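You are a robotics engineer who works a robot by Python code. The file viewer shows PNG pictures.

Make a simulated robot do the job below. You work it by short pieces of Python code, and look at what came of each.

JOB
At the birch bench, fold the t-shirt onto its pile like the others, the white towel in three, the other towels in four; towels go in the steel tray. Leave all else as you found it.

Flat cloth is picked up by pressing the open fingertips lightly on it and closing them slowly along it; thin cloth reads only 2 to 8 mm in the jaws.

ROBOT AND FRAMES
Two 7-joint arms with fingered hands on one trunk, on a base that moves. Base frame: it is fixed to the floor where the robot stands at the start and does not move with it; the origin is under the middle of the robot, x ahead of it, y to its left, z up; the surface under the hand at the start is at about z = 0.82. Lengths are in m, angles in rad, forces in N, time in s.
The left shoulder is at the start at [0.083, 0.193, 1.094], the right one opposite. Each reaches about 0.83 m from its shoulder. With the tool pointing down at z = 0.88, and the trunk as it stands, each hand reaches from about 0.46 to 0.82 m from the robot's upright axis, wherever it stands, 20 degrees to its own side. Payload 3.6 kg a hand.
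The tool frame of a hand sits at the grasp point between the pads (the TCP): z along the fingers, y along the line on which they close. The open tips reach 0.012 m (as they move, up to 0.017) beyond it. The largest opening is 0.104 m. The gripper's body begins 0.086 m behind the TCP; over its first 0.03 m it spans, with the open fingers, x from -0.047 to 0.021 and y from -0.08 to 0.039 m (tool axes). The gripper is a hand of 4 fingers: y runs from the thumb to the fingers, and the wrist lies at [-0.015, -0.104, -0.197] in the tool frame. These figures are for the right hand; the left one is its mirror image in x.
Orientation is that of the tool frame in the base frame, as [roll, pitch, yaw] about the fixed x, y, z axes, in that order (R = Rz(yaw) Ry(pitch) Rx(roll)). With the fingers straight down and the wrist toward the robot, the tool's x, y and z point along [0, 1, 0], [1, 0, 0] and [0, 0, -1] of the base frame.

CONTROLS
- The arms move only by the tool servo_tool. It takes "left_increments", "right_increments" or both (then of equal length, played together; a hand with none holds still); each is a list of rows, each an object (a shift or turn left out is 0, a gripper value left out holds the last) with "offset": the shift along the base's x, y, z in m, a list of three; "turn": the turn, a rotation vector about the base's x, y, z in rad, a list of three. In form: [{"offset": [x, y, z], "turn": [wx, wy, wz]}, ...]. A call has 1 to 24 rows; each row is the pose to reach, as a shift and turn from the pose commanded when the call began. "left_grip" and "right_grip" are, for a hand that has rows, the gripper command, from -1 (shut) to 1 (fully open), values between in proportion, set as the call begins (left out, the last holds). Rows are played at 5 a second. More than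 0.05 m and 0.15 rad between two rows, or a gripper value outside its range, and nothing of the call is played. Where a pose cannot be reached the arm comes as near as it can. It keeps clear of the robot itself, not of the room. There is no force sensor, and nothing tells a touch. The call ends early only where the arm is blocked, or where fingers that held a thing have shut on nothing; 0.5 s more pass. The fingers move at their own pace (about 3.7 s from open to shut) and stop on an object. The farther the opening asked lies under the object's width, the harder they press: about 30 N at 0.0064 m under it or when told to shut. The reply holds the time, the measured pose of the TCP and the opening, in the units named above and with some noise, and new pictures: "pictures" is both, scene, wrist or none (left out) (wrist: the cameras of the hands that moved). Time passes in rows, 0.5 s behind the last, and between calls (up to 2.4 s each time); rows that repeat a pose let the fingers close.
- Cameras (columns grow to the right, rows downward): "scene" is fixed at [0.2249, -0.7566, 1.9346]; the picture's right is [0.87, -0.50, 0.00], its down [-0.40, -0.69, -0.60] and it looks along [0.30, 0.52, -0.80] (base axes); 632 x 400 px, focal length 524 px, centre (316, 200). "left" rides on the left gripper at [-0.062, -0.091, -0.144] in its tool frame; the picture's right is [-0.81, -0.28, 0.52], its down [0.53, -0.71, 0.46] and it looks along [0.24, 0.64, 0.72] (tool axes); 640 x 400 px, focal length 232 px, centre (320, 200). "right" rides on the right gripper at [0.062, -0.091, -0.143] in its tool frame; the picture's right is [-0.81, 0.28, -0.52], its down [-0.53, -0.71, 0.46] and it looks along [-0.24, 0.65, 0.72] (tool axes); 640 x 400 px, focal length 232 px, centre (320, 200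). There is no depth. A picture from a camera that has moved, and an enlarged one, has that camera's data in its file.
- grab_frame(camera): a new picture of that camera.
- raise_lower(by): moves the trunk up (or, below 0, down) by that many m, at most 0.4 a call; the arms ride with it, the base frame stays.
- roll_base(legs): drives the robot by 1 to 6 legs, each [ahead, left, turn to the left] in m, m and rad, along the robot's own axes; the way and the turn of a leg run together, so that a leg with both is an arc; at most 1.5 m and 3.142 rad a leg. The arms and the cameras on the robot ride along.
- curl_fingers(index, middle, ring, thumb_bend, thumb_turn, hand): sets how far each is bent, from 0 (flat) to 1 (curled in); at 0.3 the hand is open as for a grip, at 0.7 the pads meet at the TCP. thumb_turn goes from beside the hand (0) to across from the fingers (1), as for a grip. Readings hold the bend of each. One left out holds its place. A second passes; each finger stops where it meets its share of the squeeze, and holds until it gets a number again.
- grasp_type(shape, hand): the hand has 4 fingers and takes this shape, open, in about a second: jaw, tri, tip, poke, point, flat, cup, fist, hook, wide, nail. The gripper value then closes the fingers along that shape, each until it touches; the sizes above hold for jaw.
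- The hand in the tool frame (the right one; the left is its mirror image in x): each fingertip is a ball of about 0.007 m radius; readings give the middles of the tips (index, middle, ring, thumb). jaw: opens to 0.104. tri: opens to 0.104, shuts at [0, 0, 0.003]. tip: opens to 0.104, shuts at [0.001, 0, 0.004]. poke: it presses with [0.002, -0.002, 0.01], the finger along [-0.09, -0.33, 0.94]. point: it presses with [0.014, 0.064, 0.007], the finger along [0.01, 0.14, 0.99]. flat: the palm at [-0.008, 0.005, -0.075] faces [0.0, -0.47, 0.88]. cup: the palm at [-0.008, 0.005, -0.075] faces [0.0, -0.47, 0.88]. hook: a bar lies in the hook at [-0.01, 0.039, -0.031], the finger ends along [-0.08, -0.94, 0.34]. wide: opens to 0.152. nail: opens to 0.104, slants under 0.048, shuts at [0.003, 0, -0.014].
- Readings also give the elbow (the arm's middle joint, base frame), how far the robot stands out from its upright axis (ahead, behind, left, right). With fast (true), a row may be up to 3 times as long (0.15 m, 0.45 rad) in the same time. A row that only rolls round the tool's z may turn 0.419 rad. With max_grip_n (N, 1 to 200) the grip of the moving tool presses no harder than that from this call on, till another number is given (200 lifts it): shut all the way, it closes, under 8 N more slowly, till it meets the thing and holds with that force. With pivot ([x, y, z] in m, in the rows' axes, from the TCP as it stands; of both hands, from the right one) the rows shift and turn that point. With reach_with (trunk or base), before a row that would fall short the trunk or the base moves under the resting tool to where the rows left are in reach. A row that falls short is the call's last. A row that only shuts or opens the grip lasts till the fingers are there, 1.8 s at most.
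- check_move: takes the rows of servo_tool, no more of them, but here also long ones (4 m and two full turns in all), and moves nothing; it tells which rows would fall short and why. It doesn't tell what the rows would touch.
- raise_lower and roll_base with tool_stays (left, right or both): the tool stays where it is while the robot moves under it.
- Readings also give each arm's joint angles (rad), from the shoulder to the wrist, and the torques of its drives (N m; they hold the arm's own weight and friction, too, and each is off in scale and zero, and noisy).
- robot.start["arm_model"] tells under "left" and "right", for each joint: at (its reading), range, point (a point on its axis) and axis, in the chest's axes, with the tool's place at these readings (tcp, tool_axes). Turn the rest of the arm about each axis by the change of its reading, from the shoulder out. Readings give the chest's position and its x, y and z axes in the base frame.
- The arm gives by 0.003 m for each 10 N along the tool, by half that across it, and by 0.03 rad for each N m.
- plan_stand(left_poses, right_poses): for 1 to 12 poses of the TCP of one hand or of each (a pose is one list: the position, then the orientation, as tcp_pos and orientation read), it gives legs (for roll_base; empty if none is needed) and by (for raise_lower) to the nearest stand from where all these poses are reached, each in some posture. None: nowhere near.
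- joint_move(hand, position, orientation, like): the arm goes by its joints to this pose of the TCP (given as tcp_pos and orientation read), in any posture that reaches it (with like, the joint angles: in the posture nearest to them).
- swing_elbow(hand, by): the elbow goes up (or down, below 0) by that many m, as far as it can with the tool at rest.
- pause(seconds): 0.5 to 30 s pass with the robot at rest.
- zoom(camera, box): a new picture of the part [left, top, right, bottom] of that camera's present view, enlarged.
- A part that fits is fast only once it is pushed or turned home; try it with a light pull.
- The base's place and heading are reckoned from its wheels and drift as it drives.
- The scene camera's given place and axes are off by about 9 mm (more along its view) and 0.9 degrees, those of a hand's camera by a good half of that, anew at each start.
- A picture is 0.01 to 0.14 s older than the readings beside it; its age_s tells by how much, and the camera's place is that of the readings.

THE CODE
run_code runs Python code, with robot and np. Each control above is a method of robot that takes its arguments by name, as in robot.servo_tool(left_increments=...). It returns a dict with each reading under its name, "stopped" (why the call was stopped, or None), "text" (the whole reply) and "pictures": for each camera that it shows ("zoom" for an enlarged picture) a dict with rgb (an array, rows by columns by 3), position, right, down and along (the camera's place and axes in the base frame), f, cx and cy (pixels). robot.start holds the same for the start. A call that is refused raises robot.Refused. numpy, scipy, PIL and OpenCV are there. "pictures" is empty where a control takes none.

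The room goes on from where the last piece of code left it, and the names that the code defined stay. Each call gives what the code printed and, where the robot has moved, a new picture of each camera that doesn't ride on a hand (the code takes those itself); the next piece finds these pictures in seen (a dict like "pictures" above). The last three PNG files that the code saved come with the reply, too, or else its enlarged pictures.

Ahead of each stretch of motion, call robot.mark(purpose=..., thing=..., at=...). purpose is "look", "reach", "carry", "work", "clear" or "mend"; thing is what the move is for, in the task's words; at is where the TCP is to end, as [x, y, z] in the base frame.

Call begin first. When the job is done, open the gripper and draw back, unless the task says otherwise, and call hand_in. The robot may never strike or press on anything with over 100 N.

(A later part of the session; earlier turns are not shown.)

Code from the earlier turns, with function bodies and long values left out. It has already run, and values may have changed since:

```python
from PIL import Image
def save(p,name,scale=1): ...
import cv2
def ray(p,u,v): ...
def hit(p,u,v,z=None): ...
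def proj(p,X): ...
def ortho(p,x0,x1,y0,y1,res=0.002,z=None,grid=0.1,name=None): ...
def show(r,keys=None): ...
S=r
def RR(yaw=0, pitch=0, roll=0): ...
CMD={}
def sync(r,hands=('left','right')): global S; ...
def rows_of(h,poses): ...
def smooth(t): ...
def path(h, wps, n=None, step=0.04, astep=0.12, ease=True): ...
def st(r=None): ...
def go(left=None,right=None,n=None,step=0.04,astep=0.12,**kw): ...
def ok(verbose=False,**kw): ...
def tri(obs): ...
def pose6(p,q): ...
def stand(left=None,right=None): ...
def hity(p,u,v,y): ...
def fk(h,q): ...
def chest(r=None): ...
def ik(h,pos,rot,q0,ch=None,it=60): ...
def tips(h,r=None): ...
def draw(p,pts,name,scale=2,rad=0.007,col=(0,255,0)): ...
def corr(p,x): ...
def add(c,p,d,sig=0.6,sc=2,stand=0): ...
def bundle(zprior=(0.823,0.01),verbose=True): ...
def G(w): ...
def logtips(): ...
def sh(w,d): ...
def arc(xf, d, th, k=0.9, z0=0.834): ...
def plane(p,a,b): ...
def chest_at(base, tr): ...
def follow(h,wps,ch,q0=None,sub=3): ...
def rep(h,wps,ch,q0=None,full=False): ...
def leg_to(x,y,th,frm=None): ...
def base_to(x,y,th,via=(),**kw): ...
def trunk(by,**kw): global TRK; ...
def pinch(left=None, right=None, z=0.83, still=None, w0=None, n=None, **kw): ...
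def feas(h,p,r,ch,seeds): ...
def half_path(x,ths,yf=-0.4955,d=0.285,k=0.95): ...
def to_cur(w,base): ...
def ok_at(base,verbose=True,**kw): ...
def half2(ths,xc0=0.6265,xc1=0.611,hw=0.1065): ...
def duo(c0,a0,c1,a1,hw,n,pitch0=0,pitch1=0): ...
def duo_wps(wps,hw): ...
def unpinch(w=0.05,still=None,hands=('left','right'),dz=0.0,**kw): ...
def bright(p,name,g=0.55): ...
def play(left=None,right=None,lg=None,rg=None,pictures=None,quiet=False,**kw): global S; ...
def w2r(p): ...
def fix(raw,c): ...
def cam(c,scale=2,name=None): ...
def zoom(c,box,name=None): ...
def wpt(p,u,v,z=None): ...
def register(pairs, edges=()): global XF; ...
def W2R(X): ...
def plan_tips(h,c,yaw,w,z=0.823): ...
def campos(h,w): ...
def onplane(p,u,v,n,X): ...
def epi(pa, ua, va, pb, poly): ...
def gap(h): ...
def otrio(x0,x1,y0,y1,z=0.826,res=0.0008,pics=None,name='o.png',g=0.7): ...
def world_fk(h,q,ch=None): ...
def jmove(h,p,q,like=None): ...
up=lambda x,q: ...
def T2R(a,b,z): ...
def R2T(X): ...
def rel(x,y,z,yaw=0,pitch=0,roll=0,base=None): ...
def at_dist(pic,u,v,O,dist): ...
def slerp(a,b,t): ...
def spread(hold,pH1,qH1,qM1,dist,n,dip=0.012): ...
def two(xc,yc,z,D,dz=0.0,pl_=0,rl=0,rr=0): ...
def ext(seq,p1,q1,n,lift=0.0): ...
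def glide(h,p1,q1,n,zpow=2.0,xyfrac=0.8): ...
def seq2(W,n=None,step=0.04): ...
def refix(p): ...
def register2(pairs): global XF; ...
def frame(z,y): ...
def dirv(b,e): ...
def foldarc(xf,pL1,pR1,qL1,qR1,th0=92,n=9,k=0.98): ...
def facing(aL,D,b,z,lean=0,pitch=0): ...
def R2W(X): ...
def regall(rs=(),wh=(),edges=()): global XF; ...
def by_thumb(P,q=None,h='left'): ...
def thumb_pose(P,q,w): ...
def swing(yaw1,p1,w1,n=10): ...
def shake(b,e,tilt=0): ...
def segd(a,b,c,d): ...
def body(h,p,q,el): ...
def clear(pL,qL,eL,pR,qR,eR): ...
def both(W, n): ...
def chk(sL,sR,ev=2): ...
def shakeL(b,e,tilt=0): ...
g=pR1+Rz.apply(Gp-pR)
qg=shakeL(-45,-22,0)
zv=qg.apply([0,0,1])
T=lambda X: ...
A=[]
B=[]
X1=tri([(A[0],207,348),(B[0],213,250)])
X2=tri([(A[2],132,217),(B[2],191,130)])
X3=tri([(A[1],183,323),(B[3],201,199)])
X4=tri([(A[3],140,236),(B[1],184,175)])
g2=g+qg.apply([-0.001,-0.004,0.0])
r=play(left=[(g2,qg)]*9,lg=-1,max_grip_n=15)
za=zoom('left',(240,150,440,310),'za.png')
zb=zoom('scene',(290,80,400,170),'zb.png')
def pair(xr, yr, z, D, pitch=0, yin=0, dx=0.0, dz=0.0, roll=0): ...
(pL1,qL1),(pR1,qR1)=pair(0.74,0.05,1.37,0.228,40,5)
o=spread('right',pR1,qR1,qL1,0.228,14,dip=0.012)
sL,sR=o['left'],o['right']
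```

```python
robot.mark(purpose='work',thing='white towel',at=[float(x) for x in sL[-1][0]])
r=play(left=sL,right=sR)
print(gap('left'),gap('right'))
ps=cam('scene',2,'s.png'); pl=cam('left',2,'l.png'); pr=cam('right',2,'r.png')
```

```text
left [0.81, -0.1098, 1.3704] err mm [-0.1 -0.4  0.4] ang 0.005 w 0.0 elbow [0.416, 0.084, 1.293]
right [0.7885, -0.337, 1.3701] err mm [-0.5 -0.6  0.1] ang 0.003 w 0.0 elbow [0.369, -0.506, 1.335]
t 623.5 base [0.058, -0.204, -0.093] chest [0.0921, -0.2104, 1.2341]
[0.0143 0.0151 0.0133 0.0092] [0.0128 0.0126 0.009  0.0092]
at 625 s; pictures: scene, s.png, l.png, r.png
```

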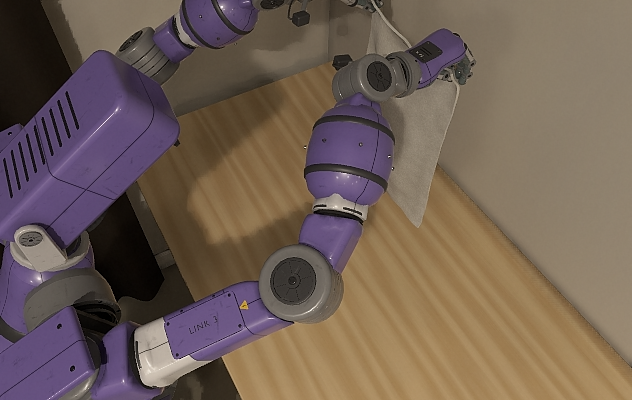

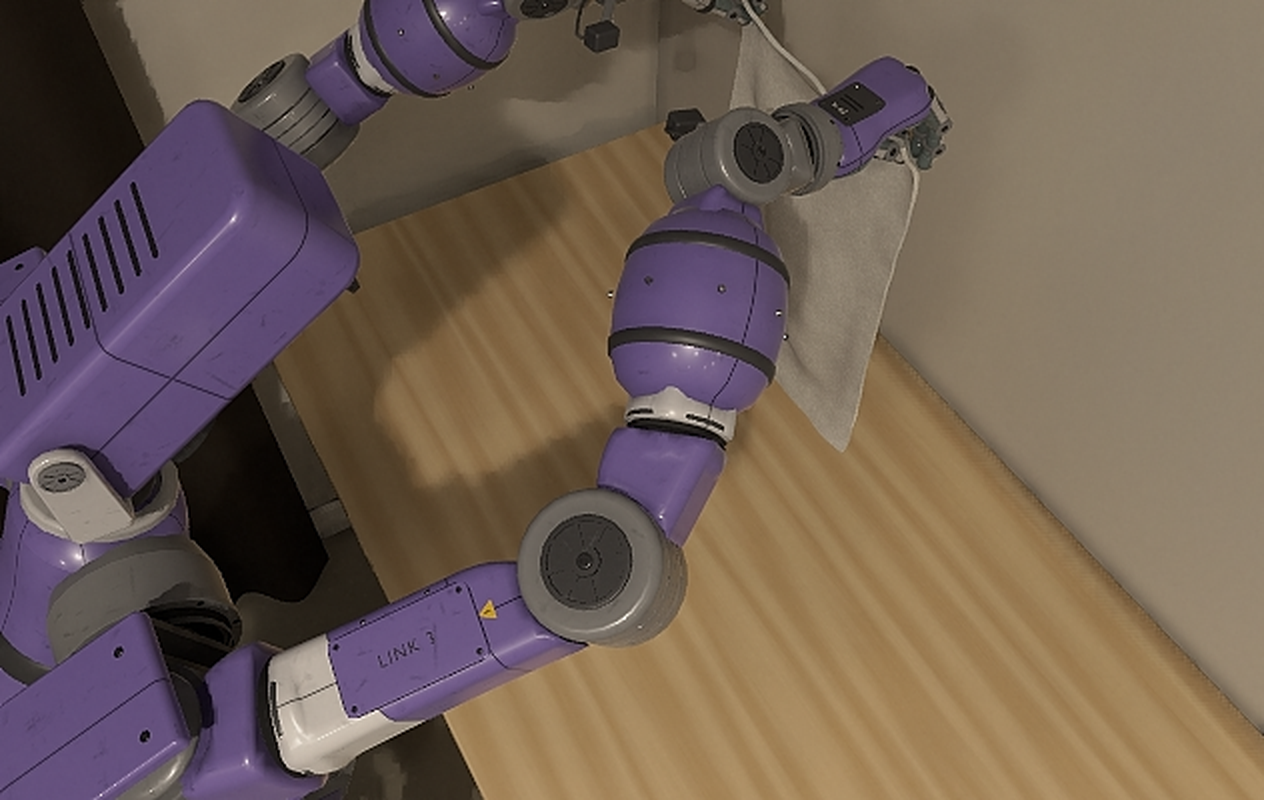

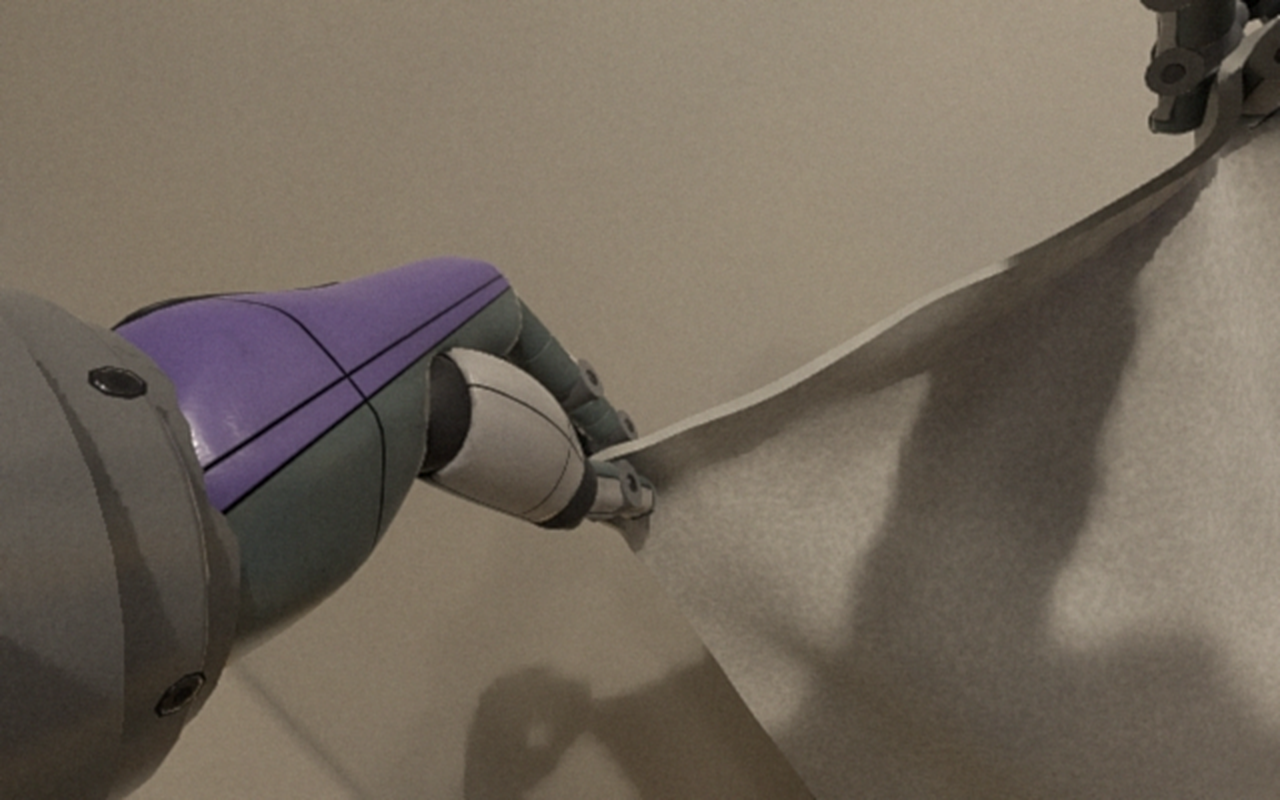

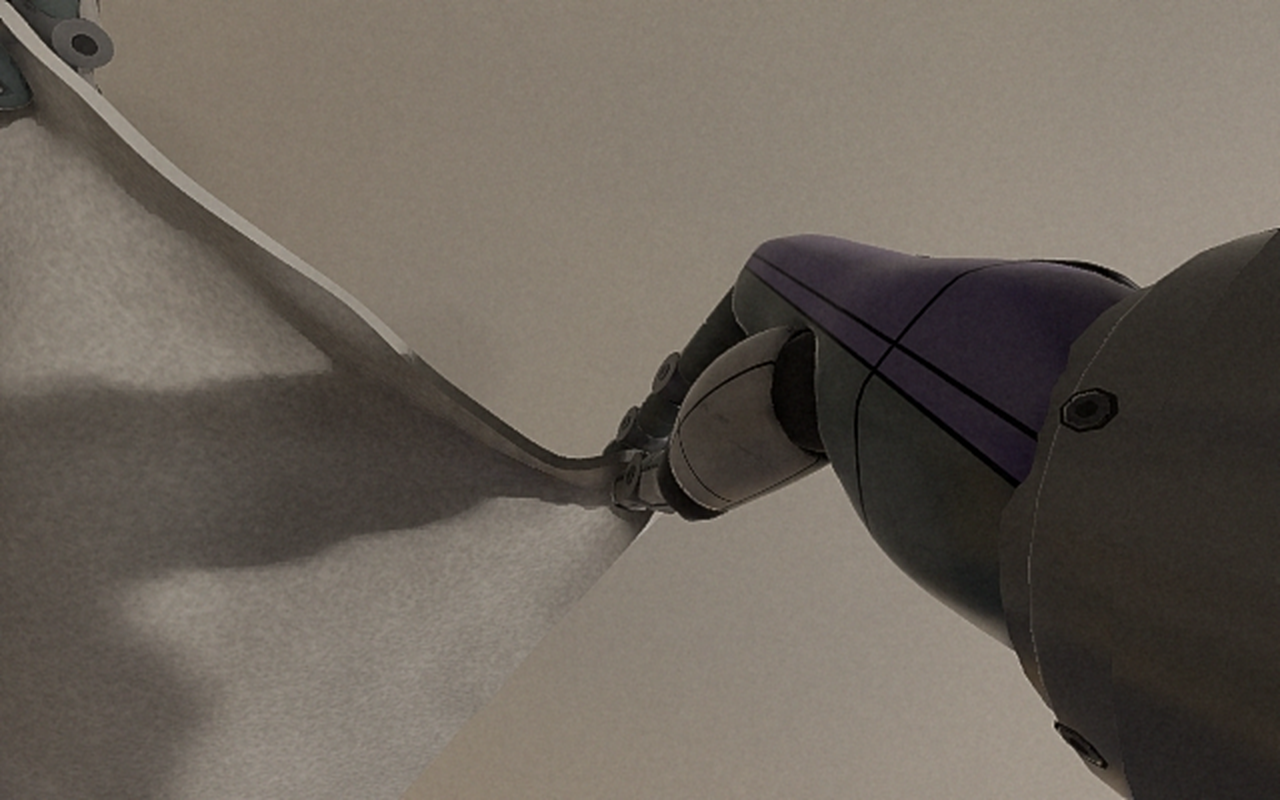

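```python
def torel(X):
    bx,by,bt=S['robot x, y, heading']; c,s=np.cos(bt),np.sin(bt); X=np.array(X,float); d=X[...,:2]-[bx,by]
    return np.concatenate([np.stack([c*d[...,0]+s*d[...,1],-s*d[...,0]+c*d[...,1]],-1),X[...,2:]],-1)
B=[zoom('scene',(385,190,455,240)) for i in range(4)]
im=np.concatenate([np.concatenate([a['rgb'] for a in B[:2]],1),np.concatenate([a['rgb'] for a in B[2:]],1)],0); Image.fromarray(im.astype(np.uint8)).save('zb.png')
for z in (0.84,0.86,0.88,0.90,0.92): print(z,torel(hit(ps,843/2,452/2,z)).round(3))
print(torel(CMD['right'][0]),torel(CMD['left'][0]))
```

```text
0.84 [ 0.81  -0.043  0.84 ]
0.86 [ 0.799 -0.053  0.86 ]
0.88 [ 0.787 -0.062  0.88 ]
0.9 [ 0.776 -0.071  0.9  ]
0.92 [ 0.765 -0.081  0.92 ]
[ 0.74009957 -0.06399071  1.37      ] [0.74009957 0.16400929 1.37      ]
at 627 s; pictures: zb.png
```

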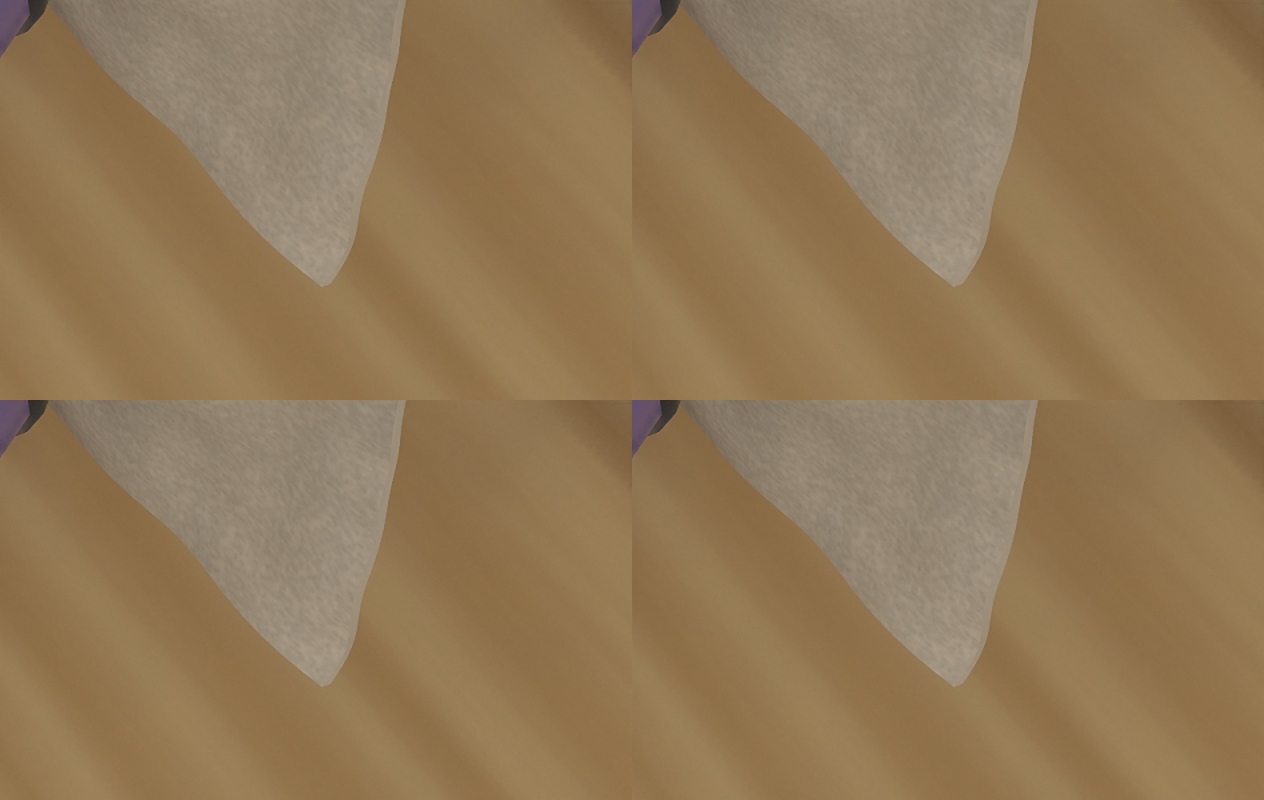

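```python
D=0.230
W=[(0.18,*pair(0.765,0.05,1.305,D,38,5)),(0.36,*pair(0.69,0.05,1.262,D,33,5)),(0.50,*pair(0.63,0.05,1.222,D,27,5)),(0.75,*pair(0.52,0.05,1.11,D,14,4)),(1.0,*pair(0.415,0.05,1.0,D,2,3))]
sL,sR=both(W,22); chk(sL,sR,2)
```

```text
1 [ 0.832 -0.111  1.334] [ 0.811 -0.339  1.334] d 0.230 err 0.000 0.000 0.084 cam cam [ 0.8 -0.9  0.5] [ 0.8 -0.9  0.9]
3 [ 0.835 -0.111  1.304] [ 0.814 -0.34   1.304] d 0.230 err 0.000 0.000 0.084 cam cam [ 0.8 -0.9  0.6] [ 0.8 -0.9  0.9]
5 [ 0.806 -0.108  1.282] [ 0.784 -0.337  1.282] d 0.230 err 0.000 0.000 0.084 cam cam [ 0.7 -1.   0.7] [ 0.7 -1.   1. ]
7 [ 0.759 -0.104  1.261] [ 0.737 -0.333  1.261] d 0.230 err 0.000 0.000 0.083 cam cam [ 0.7 -1.1  0.8] [ 0.7 -1.1  1.1]
9 [ 0.72  -0.1    1.236] [ 0.699 -0.329  1.236] d 0.230 err 0.000 0.000 0.082 cam cam [ 0.8 -1.2  0.8] [ 0.8 -1.2  1.1]
11 [ 0.681 -0.096  1.205] [ 0.659 -0.325  1.205] d 0.230 err 0.000 0.000 0.08 cam cam [ 0.8 -1.3  0.9] [ 0.8 -1.3  1.2]
13 [ 0.641 -0.093  1.164] [ 0.619 -0.322  1.164] d 0.230 err 0.000 0.000 0.077 cam cam [ 0.8 -1.4  1. ] [ 0.8 -1.4  1.3]
15 [ 0.601 -0.089  1.12 ] [ 0.579 -0.318  1.12 ] d 0.230 err 0.000 0.000 0.074 cam cam [ 0.8 -1.4  1.1] [ 0.8 -1.5  1.4]
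17 [ 0.562 -0.085  1.08 ] [ 0.541 -0.314  1.08 ] d 0.230 err 0.000 0.000 0.071 cam cam [ 0.8 -1.4  1.1] [ 0.8 -1.5  1.5]
19 [ 0.524 -0.082  1.04 ] [ 0.503 -0.311  1.04 ] d 0.230 err 0.000 0.000 0.069 cam cam [ 0.8 -1.5  1.2] [ 0.8 -1.6  1.6]
21 [ 0.487 -0.078  1.   ] [ 0.465 -0.307  1.   ] d 0.230 err 0.000 0.000 0.066 cam cam [ 0.8 -1.5  1.3] [ 0.8 -1.6  1.6]
ok True
at 627 s; pictures: scene
```

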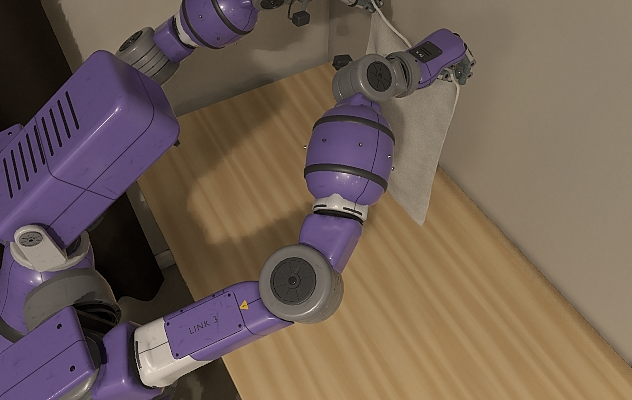

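```python
robot.mark(purpose='work',thing='white towel',at=[float(x) for x in sL[-1][0]])
r=play(left=sL,right=sR)
print(gap('left'),gap('right'))
zb=zoom('scene',(220,90,460,270),'zb.png'); bright(zb,'zb.png',0.75); pl=cam('left',2,'l.png'); pr=cam('right',2,'r.png')
```

```text
left [0.4864, -0.0775, 0.9999] err mm [-0.1  0.8 -0.1] ang 0.006 w 0.0 elbow [0.304, 0.233, 1.171]
right [0.4651, -0.3068, 1.0001] err mm [-0.1  0.5  0.1] ang 0.002 w 0.0 elbow [0.332, -0.605, 1.207]
t 632.1 base [0.0581, -0.204, -0.093] chest [0.0922, -0.2101, 1.234]
[0.0143 0.0151 0.0133 0.0092] [0.0134 0.0133 0.01   0.0101]
at 633 s; pictures: scene, zb.png, l.png, r.png
```

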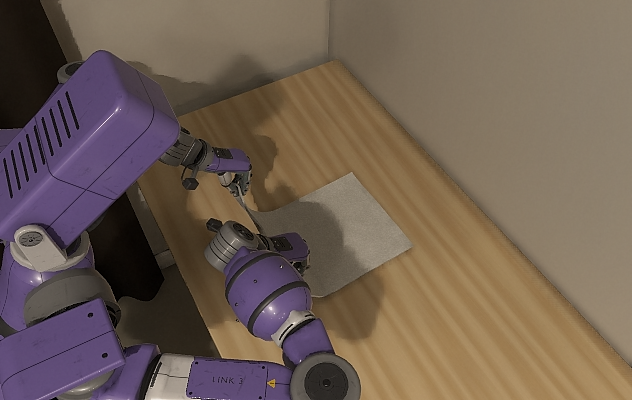

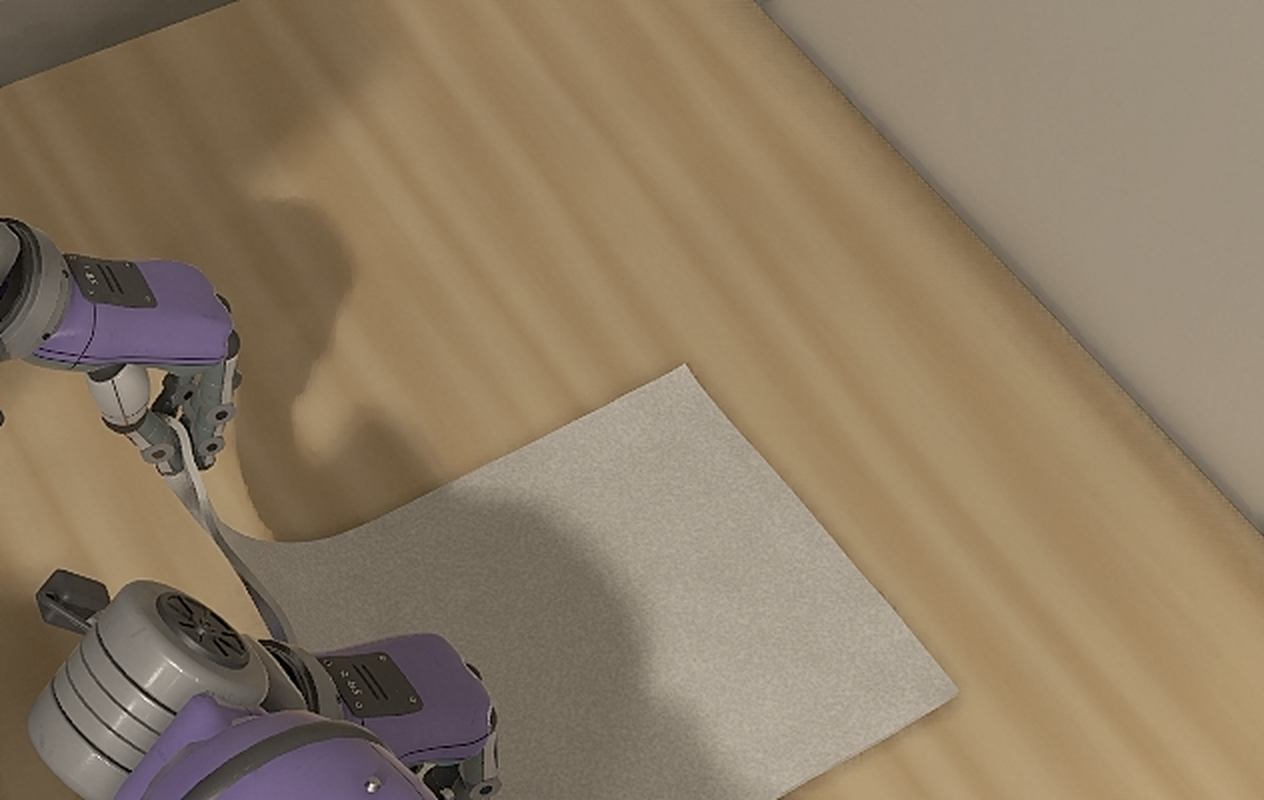

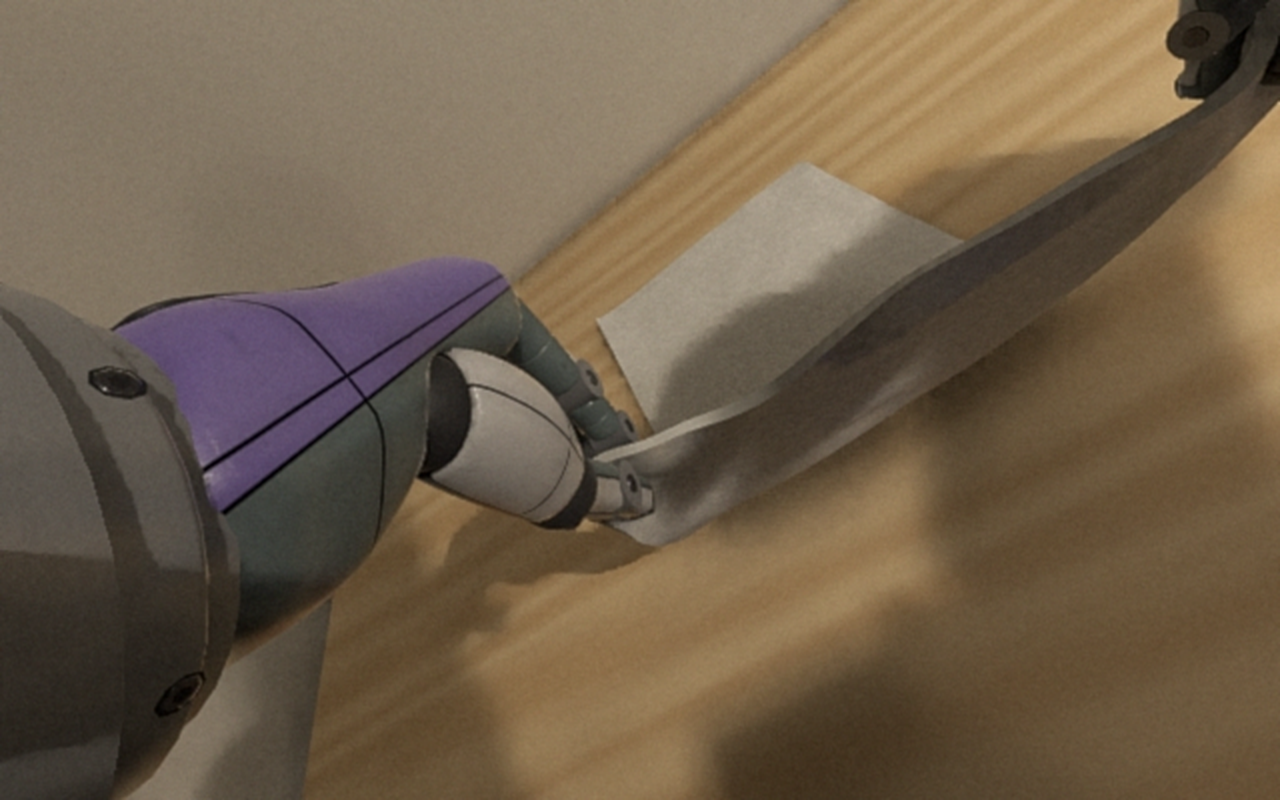

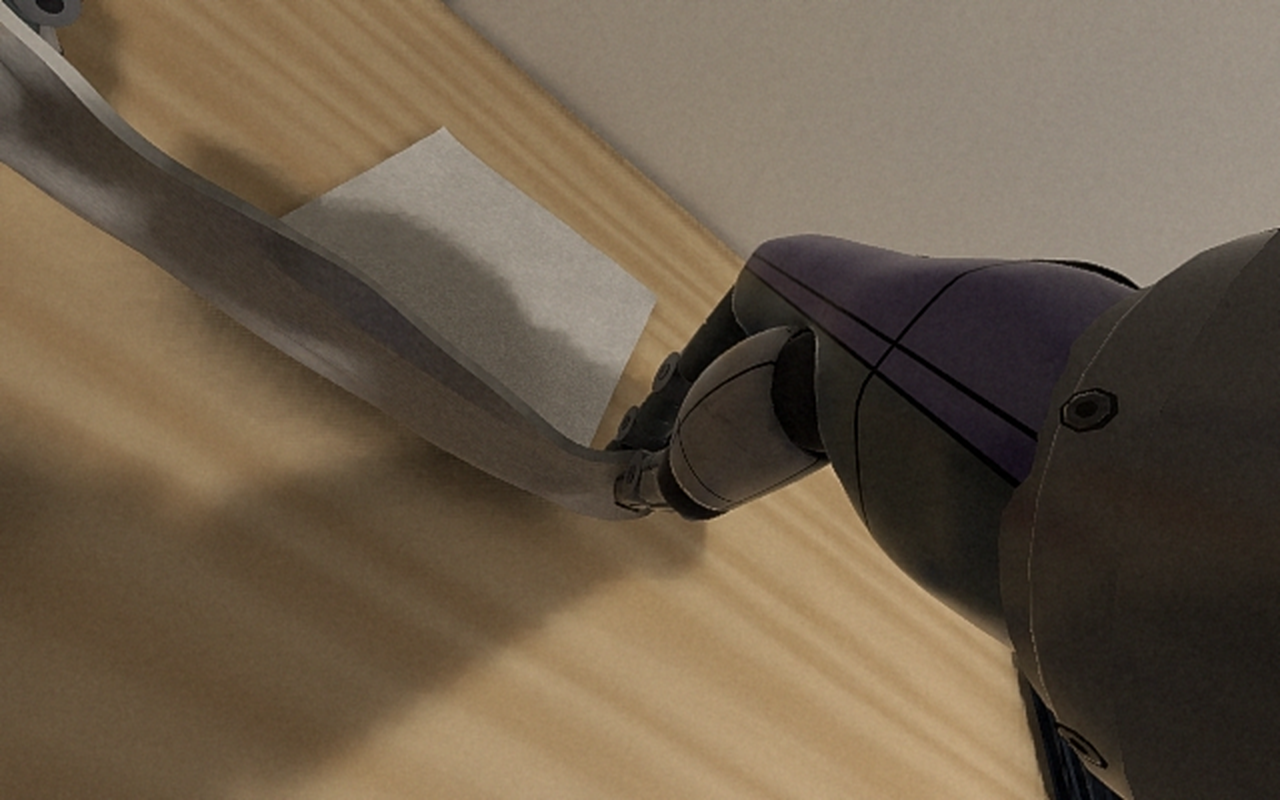

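```python
cL=tri([(zb,686/2,364/2),(pl,597/2,319/2),(pr,444/2,127/2)]); cR=tri([(zb,959/2,691/2),(pl,805/2,163/2),(pr,657/2,298/2)])
print(cL,torel(cL[0]).round(4)); print(cR,torel(cR[0]).round(4))
for nm,p_,u,v in(('sL',zb,686,364),('lL',pl,597,319),('rL',pr,444,127),('sR',zb,959,691),('lR',pl,805,163),('rR',pr,657,298)): print(nm,torel(hit(p_,u/2,v/2,0.825)).round(4))
E=[(686,364),(600,406),(500,457),(420,497),(360,526),(330,538),(300,542),(270,541),(240,535),(215,526),(195,515),(175,495),(158,472)]
print([torel(hit(zb,u/2,v/2,0.825))[:2].round(3).tolist() for u,v in E[:5]])
def onplane(p_,u,v,yrel):
    o,d=ray(p_,u,v); o2=torel(o); d2=torel(o+d)-o2; return o2+d2*(yrel-o2[1])/d2[1]
y0=torel(hit(zb,500/2,457/2,0.825))[1]
Pts=np.array([onplane(zb,u/2,v/2,y0) for u,v in E]); print(Pts.round(3)); print('len',np.linalg.norm(np.diff(Pts,axis=0),axis=1).sum())
print(torel(CMD['left'][0]),torel(CMD['right'][0]))
```

```text
(array([ 0.8304, -0.0739,  0.8304]), [array([0.3, 1. ]), array([-0.3, -0.2]), array([-0.3, -0.3])]) [0.7569 0.2013 0.8304]
(array([ 0.8109, -0.3503,  0.8227]), [array([-0.7,  2.9]), array([-1.5, -0.6]), array([-0.1,  0. ])]) [ 0.7631 -0.0758  0.8227]
sL [0.7601 0.2065 0.825 ]
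lL [0.7633 0.2023 0.825 ]
rL [0.7646 0.2042 0.825 ]
sR [ 0.765  -0.0741  0.825 ]
lR [ 0.7547 -0.0749  0.825 ]
rR [ 0.7604 -0.0756  0.825 ]
[[0.76, 0.207], [0.696, 0.204], [0.622, 0.2], [0.565, 0.197], [0.524, 0.195]]
[[0.755 0.2   0.835]
 [0.693 0.2   0.831]
 [0.622 0.2   0.825]
 [0.567 0.2   0.821]
 [0.526 0.2   0.819]
 [0.506 0.2   0.82 ]
 [0.487 0.2   0.829]
 [0.469 0.2   0.843]
 [0.451 0.2   0.86 ]
 [0.437 0.2   0.878]
 [0.427 0.2   0.896]
 [0.418 0.2   0.92 ]
 [0.411 0.2   0.945]]
len 0.41374534976070854
[0.41490043 0.16499071 1.        ] [ 0.41490043 -0.06500929  1.        ]
at 633 s; pictures: none, as the robot has not moved
```

```python
Pts=[]
for u,v in E:
    y=0.195
    for it in range(6):
        X=onplane(zb,u/2,v/2,y); 
        s=(0.76-X[0])+max(0,X[2]-0.825)*0.75; y=0.2065-s/0.46*(0.2065-0.186)
    Pts.append(X)
Pts=np.array(Pts); print(Pts.round(3)); l=np.linalg.norm(np.diff(Pts,axis=0),axis=1).sum(); print(l, l+(1.0-Pts[-1][2]))
# top edge next to left hand
zl=zoom('left',(270,190,400,290),'zl.png'); zr=zoom('right',(250,190,370,290),'zr.png'); zs=zoom('scene',(215,165,285,235),'zs.png'); bright(zs,'zs.png',0.7); bright(zl,'zl.png',0.6); bright(zr,'zr.png',0.6)
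```

```text
[[0.76  0.207 0.825]
 [0.695 0.204 0.826]
 [0.623 0.2   0.824]
 [0.566 0.198 0.823]
 [0.525 0.196 0.824]
 [0.504 0.195 0.827]
 [0.485 0.194 0.838]
 [0.466 0.192 0.853]
 [0.448 0.191 0.873]
 [0.434 0.19  0.892]
 [0.423 0.189 0.911]
 [0.414 0.187 0.937]
 [0.407 0.186 0.963]]
0.43016799060596433 0.4669733492163729
at 633 s; pictures: zs.png, zl.png, zr.png
```

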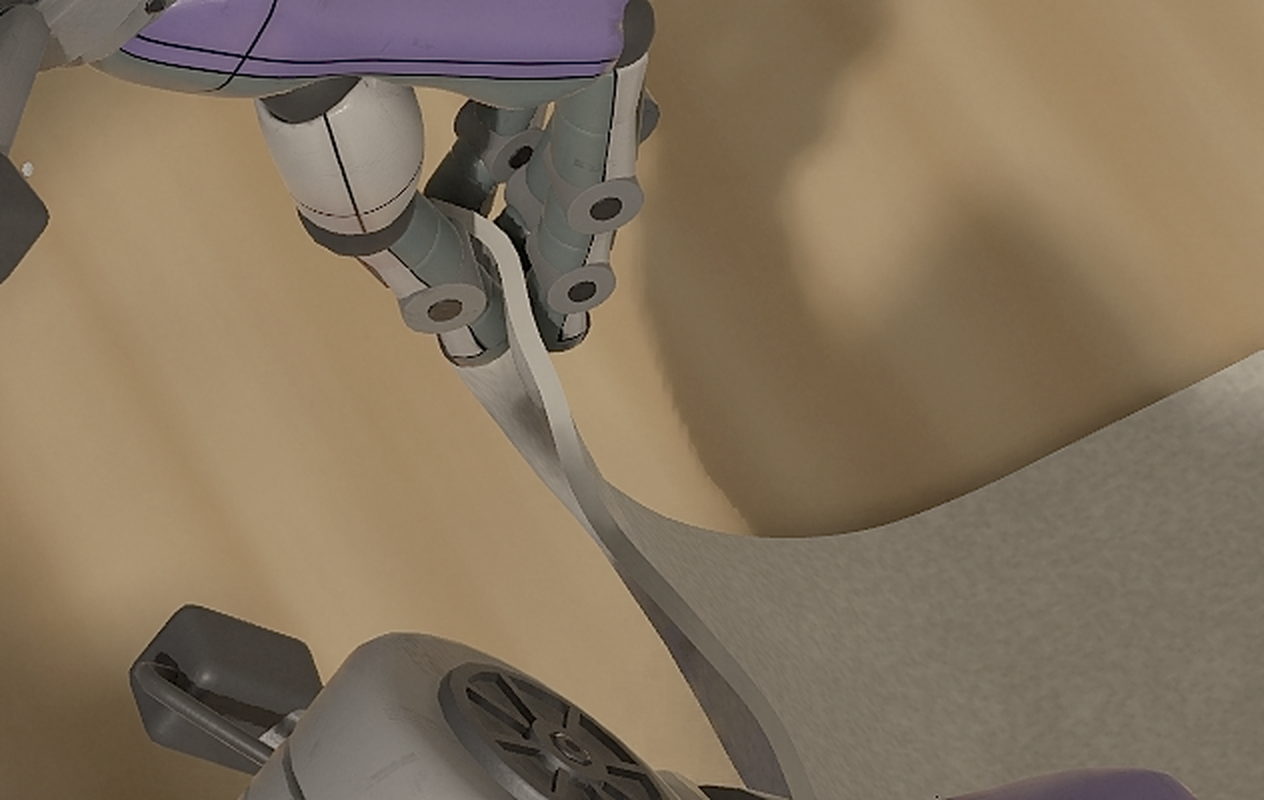

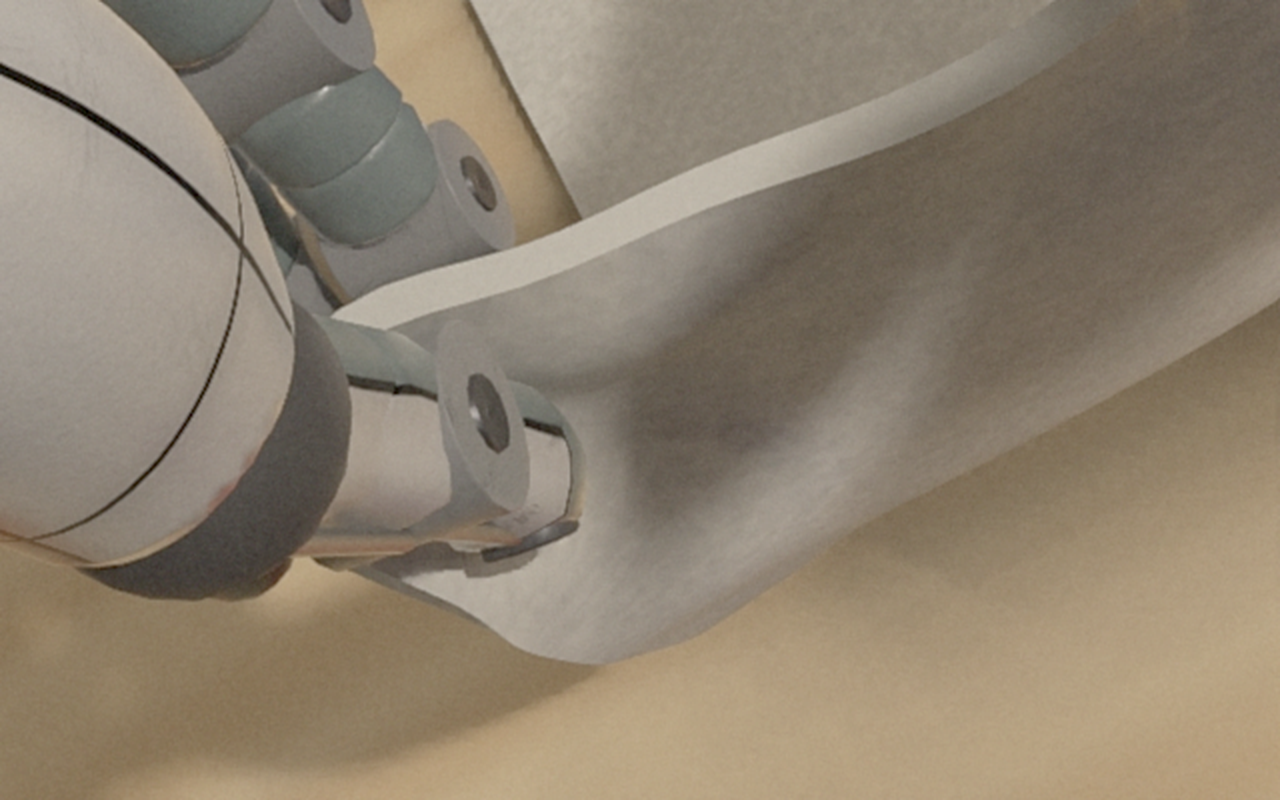

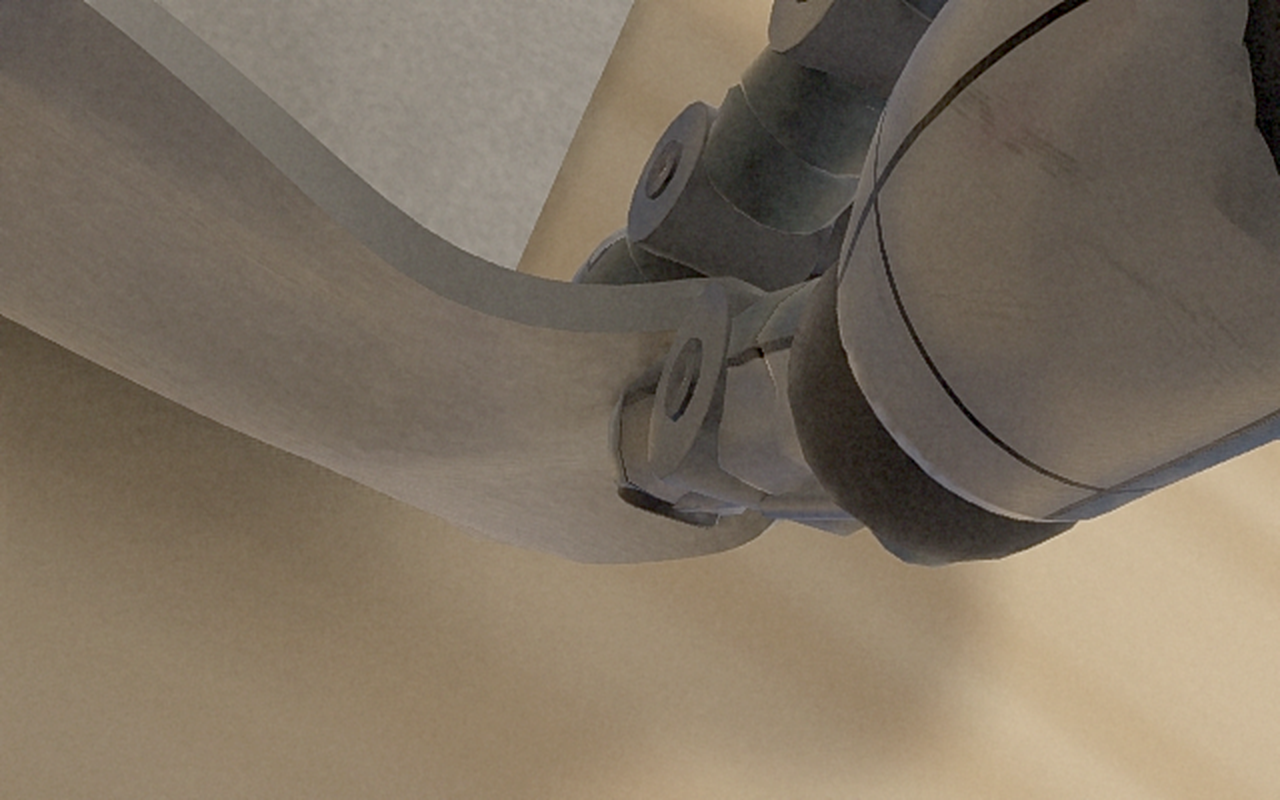

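```python
zb=zoom('scene',(240,150,440,320),'zb.png'); bright(zb,'zb.png',0.75)
def orel(p,x0,x1,y0,y1,z=0.825,res=0.0006,g=0.7):
    bx,by,bt=S['robot x, y, heading']; c,s=np.cos(bt),np.sin(bt)
    xs=np.arange(x1,x0,-res); ys=np.arange(y1,y0,-res); Xr,Yr=np.meshgrid(xs,ys,indexing='ij')
    Pw=np.stack([bx+c*Xr-s*Yr,by+s*Xr+c*Yr,np.full_like(Xr,z)],-1); uv,a=proj(p,Pw)
    im=cv2.remap(np.ascontiguousarray(p['rgb']).astype(np.uint8),uv[...,0].astype(np.float32)-0.5,uv[...,1].astype(np.float32)-0.5,cv2.INTER_LINEAR); im[a<=0]=0
    im=(255*(im/255.)**g).astype(np.uint8); ov=im.copy()
    for x in np.arange(np.ceil(x0/0.05)*0.05,x1,0.05):
        r_=int(round((x1-x)/res)); cv2.line(ov,(0,r_),(im.shape[1],r_),(0,255,255),1); cv2.putText(im,'%.2f'%x,(2,r_-2),0,0.4,(255,255,0),1); cv2.putText(ov,'%.2f'%x,(2,r_-2),0,0.4,(255,255,0),1)
    for y in np.arange(np.ceil(y0/0.05)*0.05,y1,0.05):
        c_=int(round((y1-y)/res)); cv2.line(ov,(c_,0),(c_,im.shape[0]),(0,255,255),1); cv2.putText(im,'%.2f'%y,(c_+2,12),0,0.4,(255,255,0),1); cv2.putText(ov,'%.2f'%y,(c_+2,12),0,0.4,(255,255,0),1)
    return (0.72*im+0.28*ov).astype(np.uint8)
def orels(pics,x0,x1,y0,y1,z=0.825,res=0.0006,name='o.png',g=0.7):
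    ims=[orel(p,x0,x1,y0,y1,z,res,g) for p in pics]
    if len(ims)>1:
        if len(ims)%2: ims.append(ims[0]*0)
        im=np.concatenate([np.concatenate(ims[i:i+2],1) for i in range(0,len(ims),2)],0)
    else: im=ims[0]
    Image.fromarray(im).save(name)
orels([zb,pl,pr],0.40,0.80,-0.13,0.25)
```

```text
at 633 s; pictures: zb.png, o.png
```

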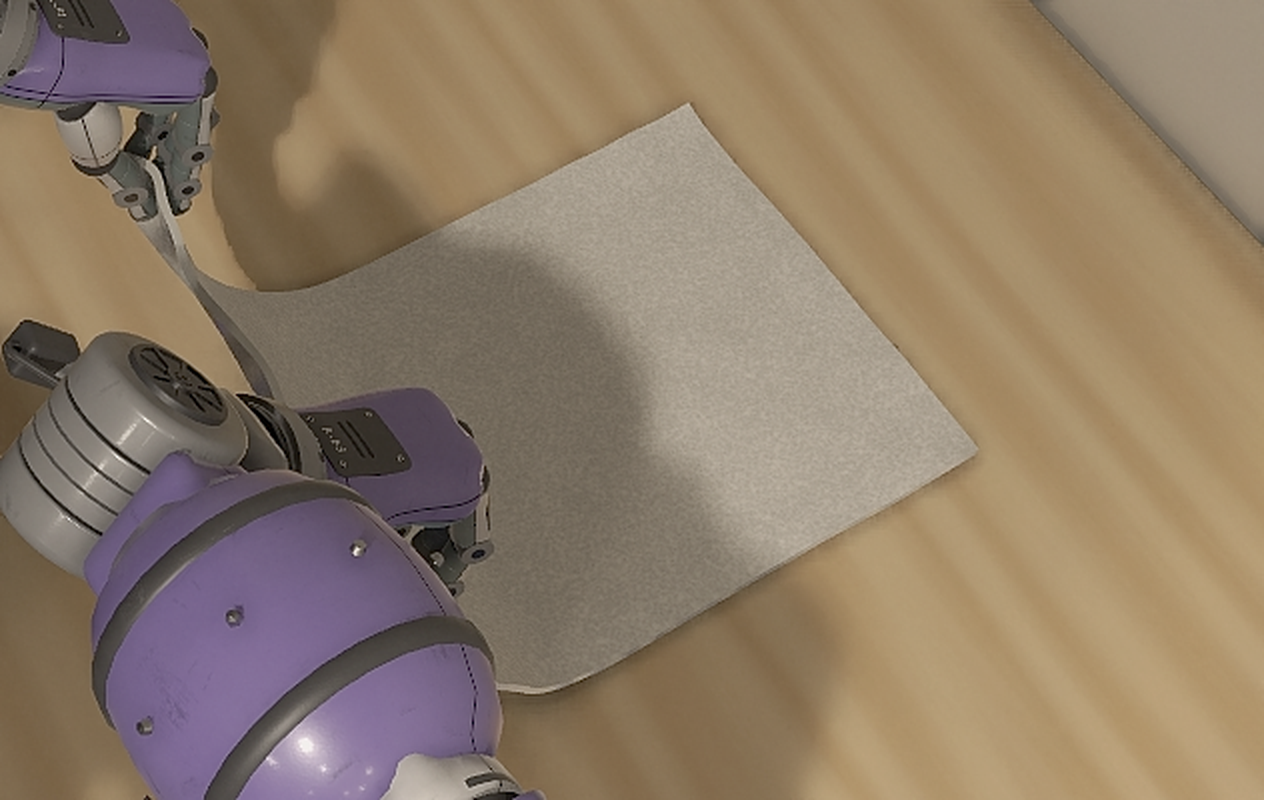

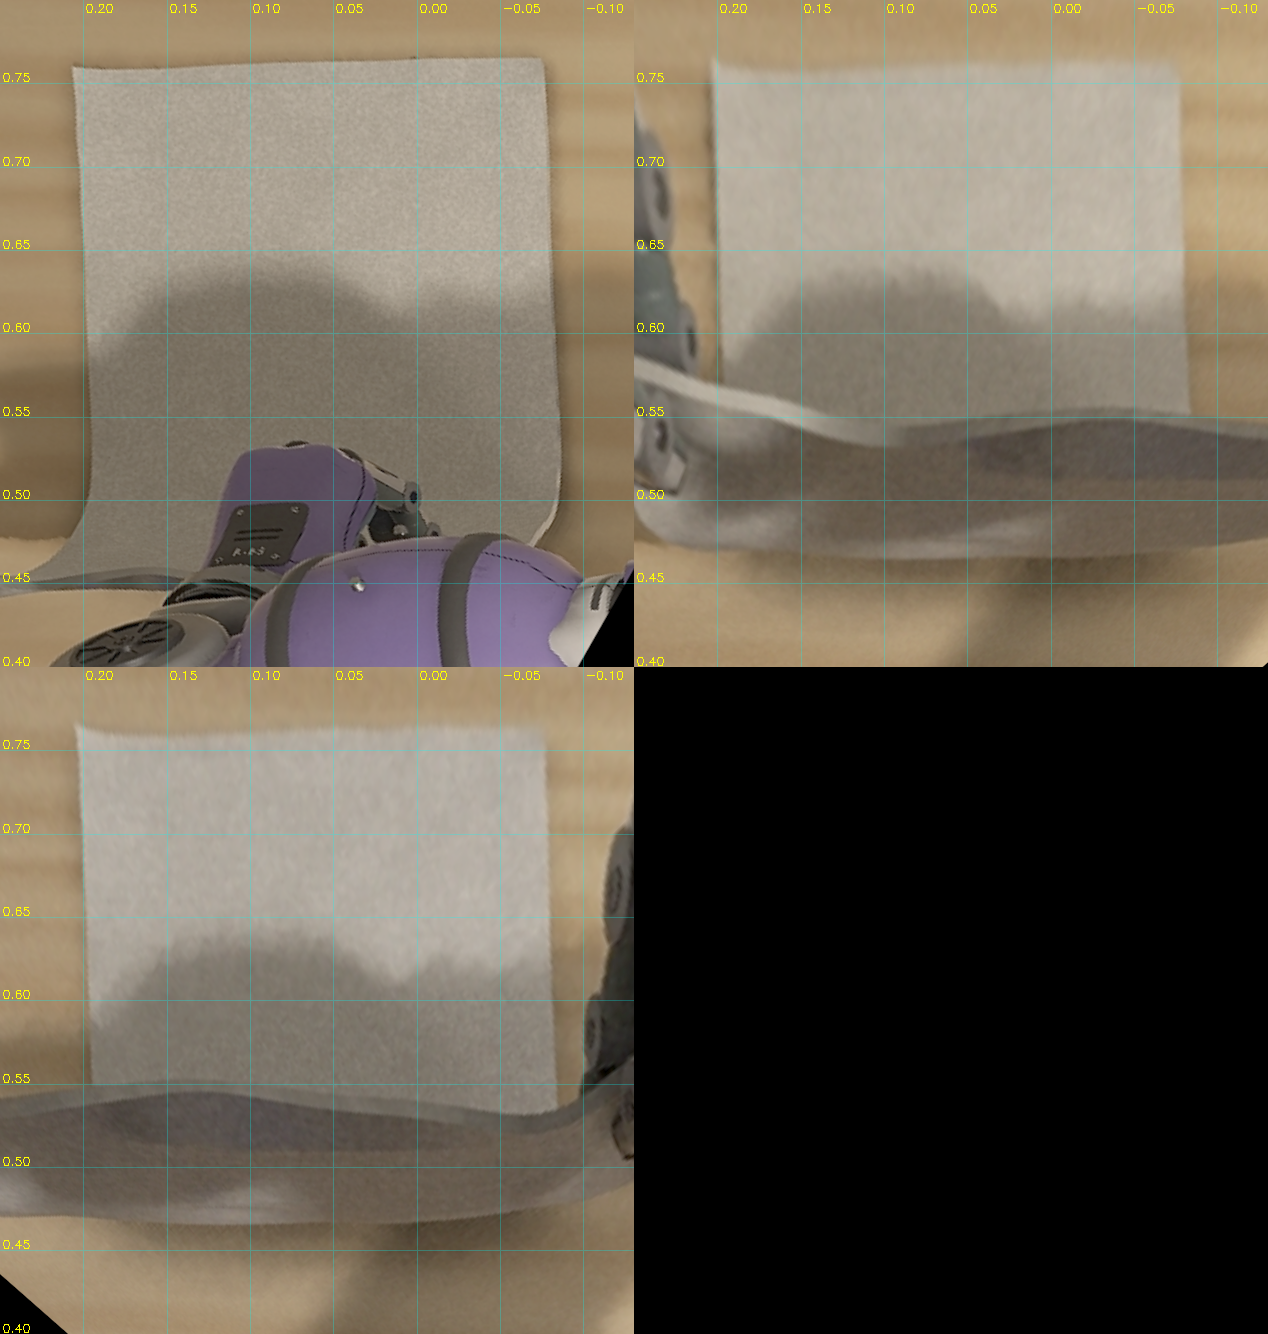

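```python
D=0.235
W=[(0.22,*pair(0.408,0.050,0.955,0.232,-4,1,dx=-0.004)),(0.42,*pair(0.445,0.051,0.932,0.233,-11,0,dx=-0.007)),(0.62,*pair(0.495,0.053,0.900,D,-18,0,dx=-0.009)),
   (0.82,*pair(0.532,0.055,0.868,D,-23,0,dx=-0.009)),(1.0,*pair(0.550,0.0555,0.847,D,-24,0,dx=-0.009))]
sL,sR=both(W,14); chk(sL,sR,2)
if ok(False,left=sL,right=sR):
    robot.mark(purpose='work',thing='white towel',at=[float(x) for x in sL[-1][0]])
    r=play(left=sL,right=sR)
    print(gap('left'),gap('right'))
    zb=zoom('scene',(240,150,440,320),'zb.png'); bright(zb,'zb.png',0.75); pl=cam('left',2,'l.png'); pr=cam('right',2,'r.png')
```

```text
1 [ 0.478 -0.077  0.968] [ 0.46  -0.307  0.968] d 0.232 err 0.000 0.000 0.063 cam cam [ 0.7 -1.4  1.3] [ 0.8 -1.6  1.7]
3 [ 0.484 -0.077  0.947] [ 0.467 -0.308  0.947] d 0.232 err 0.000 0.000 0.06 cam cam [ 0.8 -1.4  1.3] [ 0.8 -1.5  1.6]
5 [ 0.515 -0.078  0.931] [ 0.5   -0.311  0.931] d 0.233 err 0.000 0.000 0.059 cam cam [ 0.9 -1.4  1.2] [ 0.9 -1.4  1.5]
7 [ 0.551 -0.08   0.908] [ 0.538 -0.314  0.908] d 0.235 err 0.000 0.000 0.061 cam cam [ 1.  -1.4  1. ] [ 1.  -1.3  1.3]
9 [ 0.582 -0.081  0.884] [ 0.569 -0.315  0.884] d 0.235 err 0.000 0.000 0.061 cam cam [ 1.  -1.3  0.9] [ 1.1 -1.3  1.2]
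11 [ 0.604 -0.082  0.863] [ 0.591 -0.316  0.863] d 0.235 err 0.000 0.000 0.061 cam cam [ 1.1 -1.3  0.8] [ 1.2 -1.2  1. ]
13 [ 0.617 -0.082  0.847] [ 0.604 -0.317  0.847] d 0.235 err 0.000 0.000 0.061 cam cam [ 1.1 -1.3  0.7] [ 1.2 -1.2  1. ]
ok True
left [0.6173, -0.0824, 0.8465] err mm [-0.   0.1 -0.5] ang 0.003 w 0.0 elbow [0.386, 0.119, 1.117]
right [0.6044, -0.3167, 0.8472] err mm [-0.1  0.4  0.2] ang 0.003 w 0.0 elbow [0.375, -0.512, 1.142]
t 636.0 base [0.0581, -0.204, -0.093] chest [0.0921, -0.2102, 1.2347]
[0.0143 0.0159 0.0133 0.0094] [0.0127 0.013  0.0091 0.0092]
at 636 s; pictures: scene, zb.png, l.png, r.png
```

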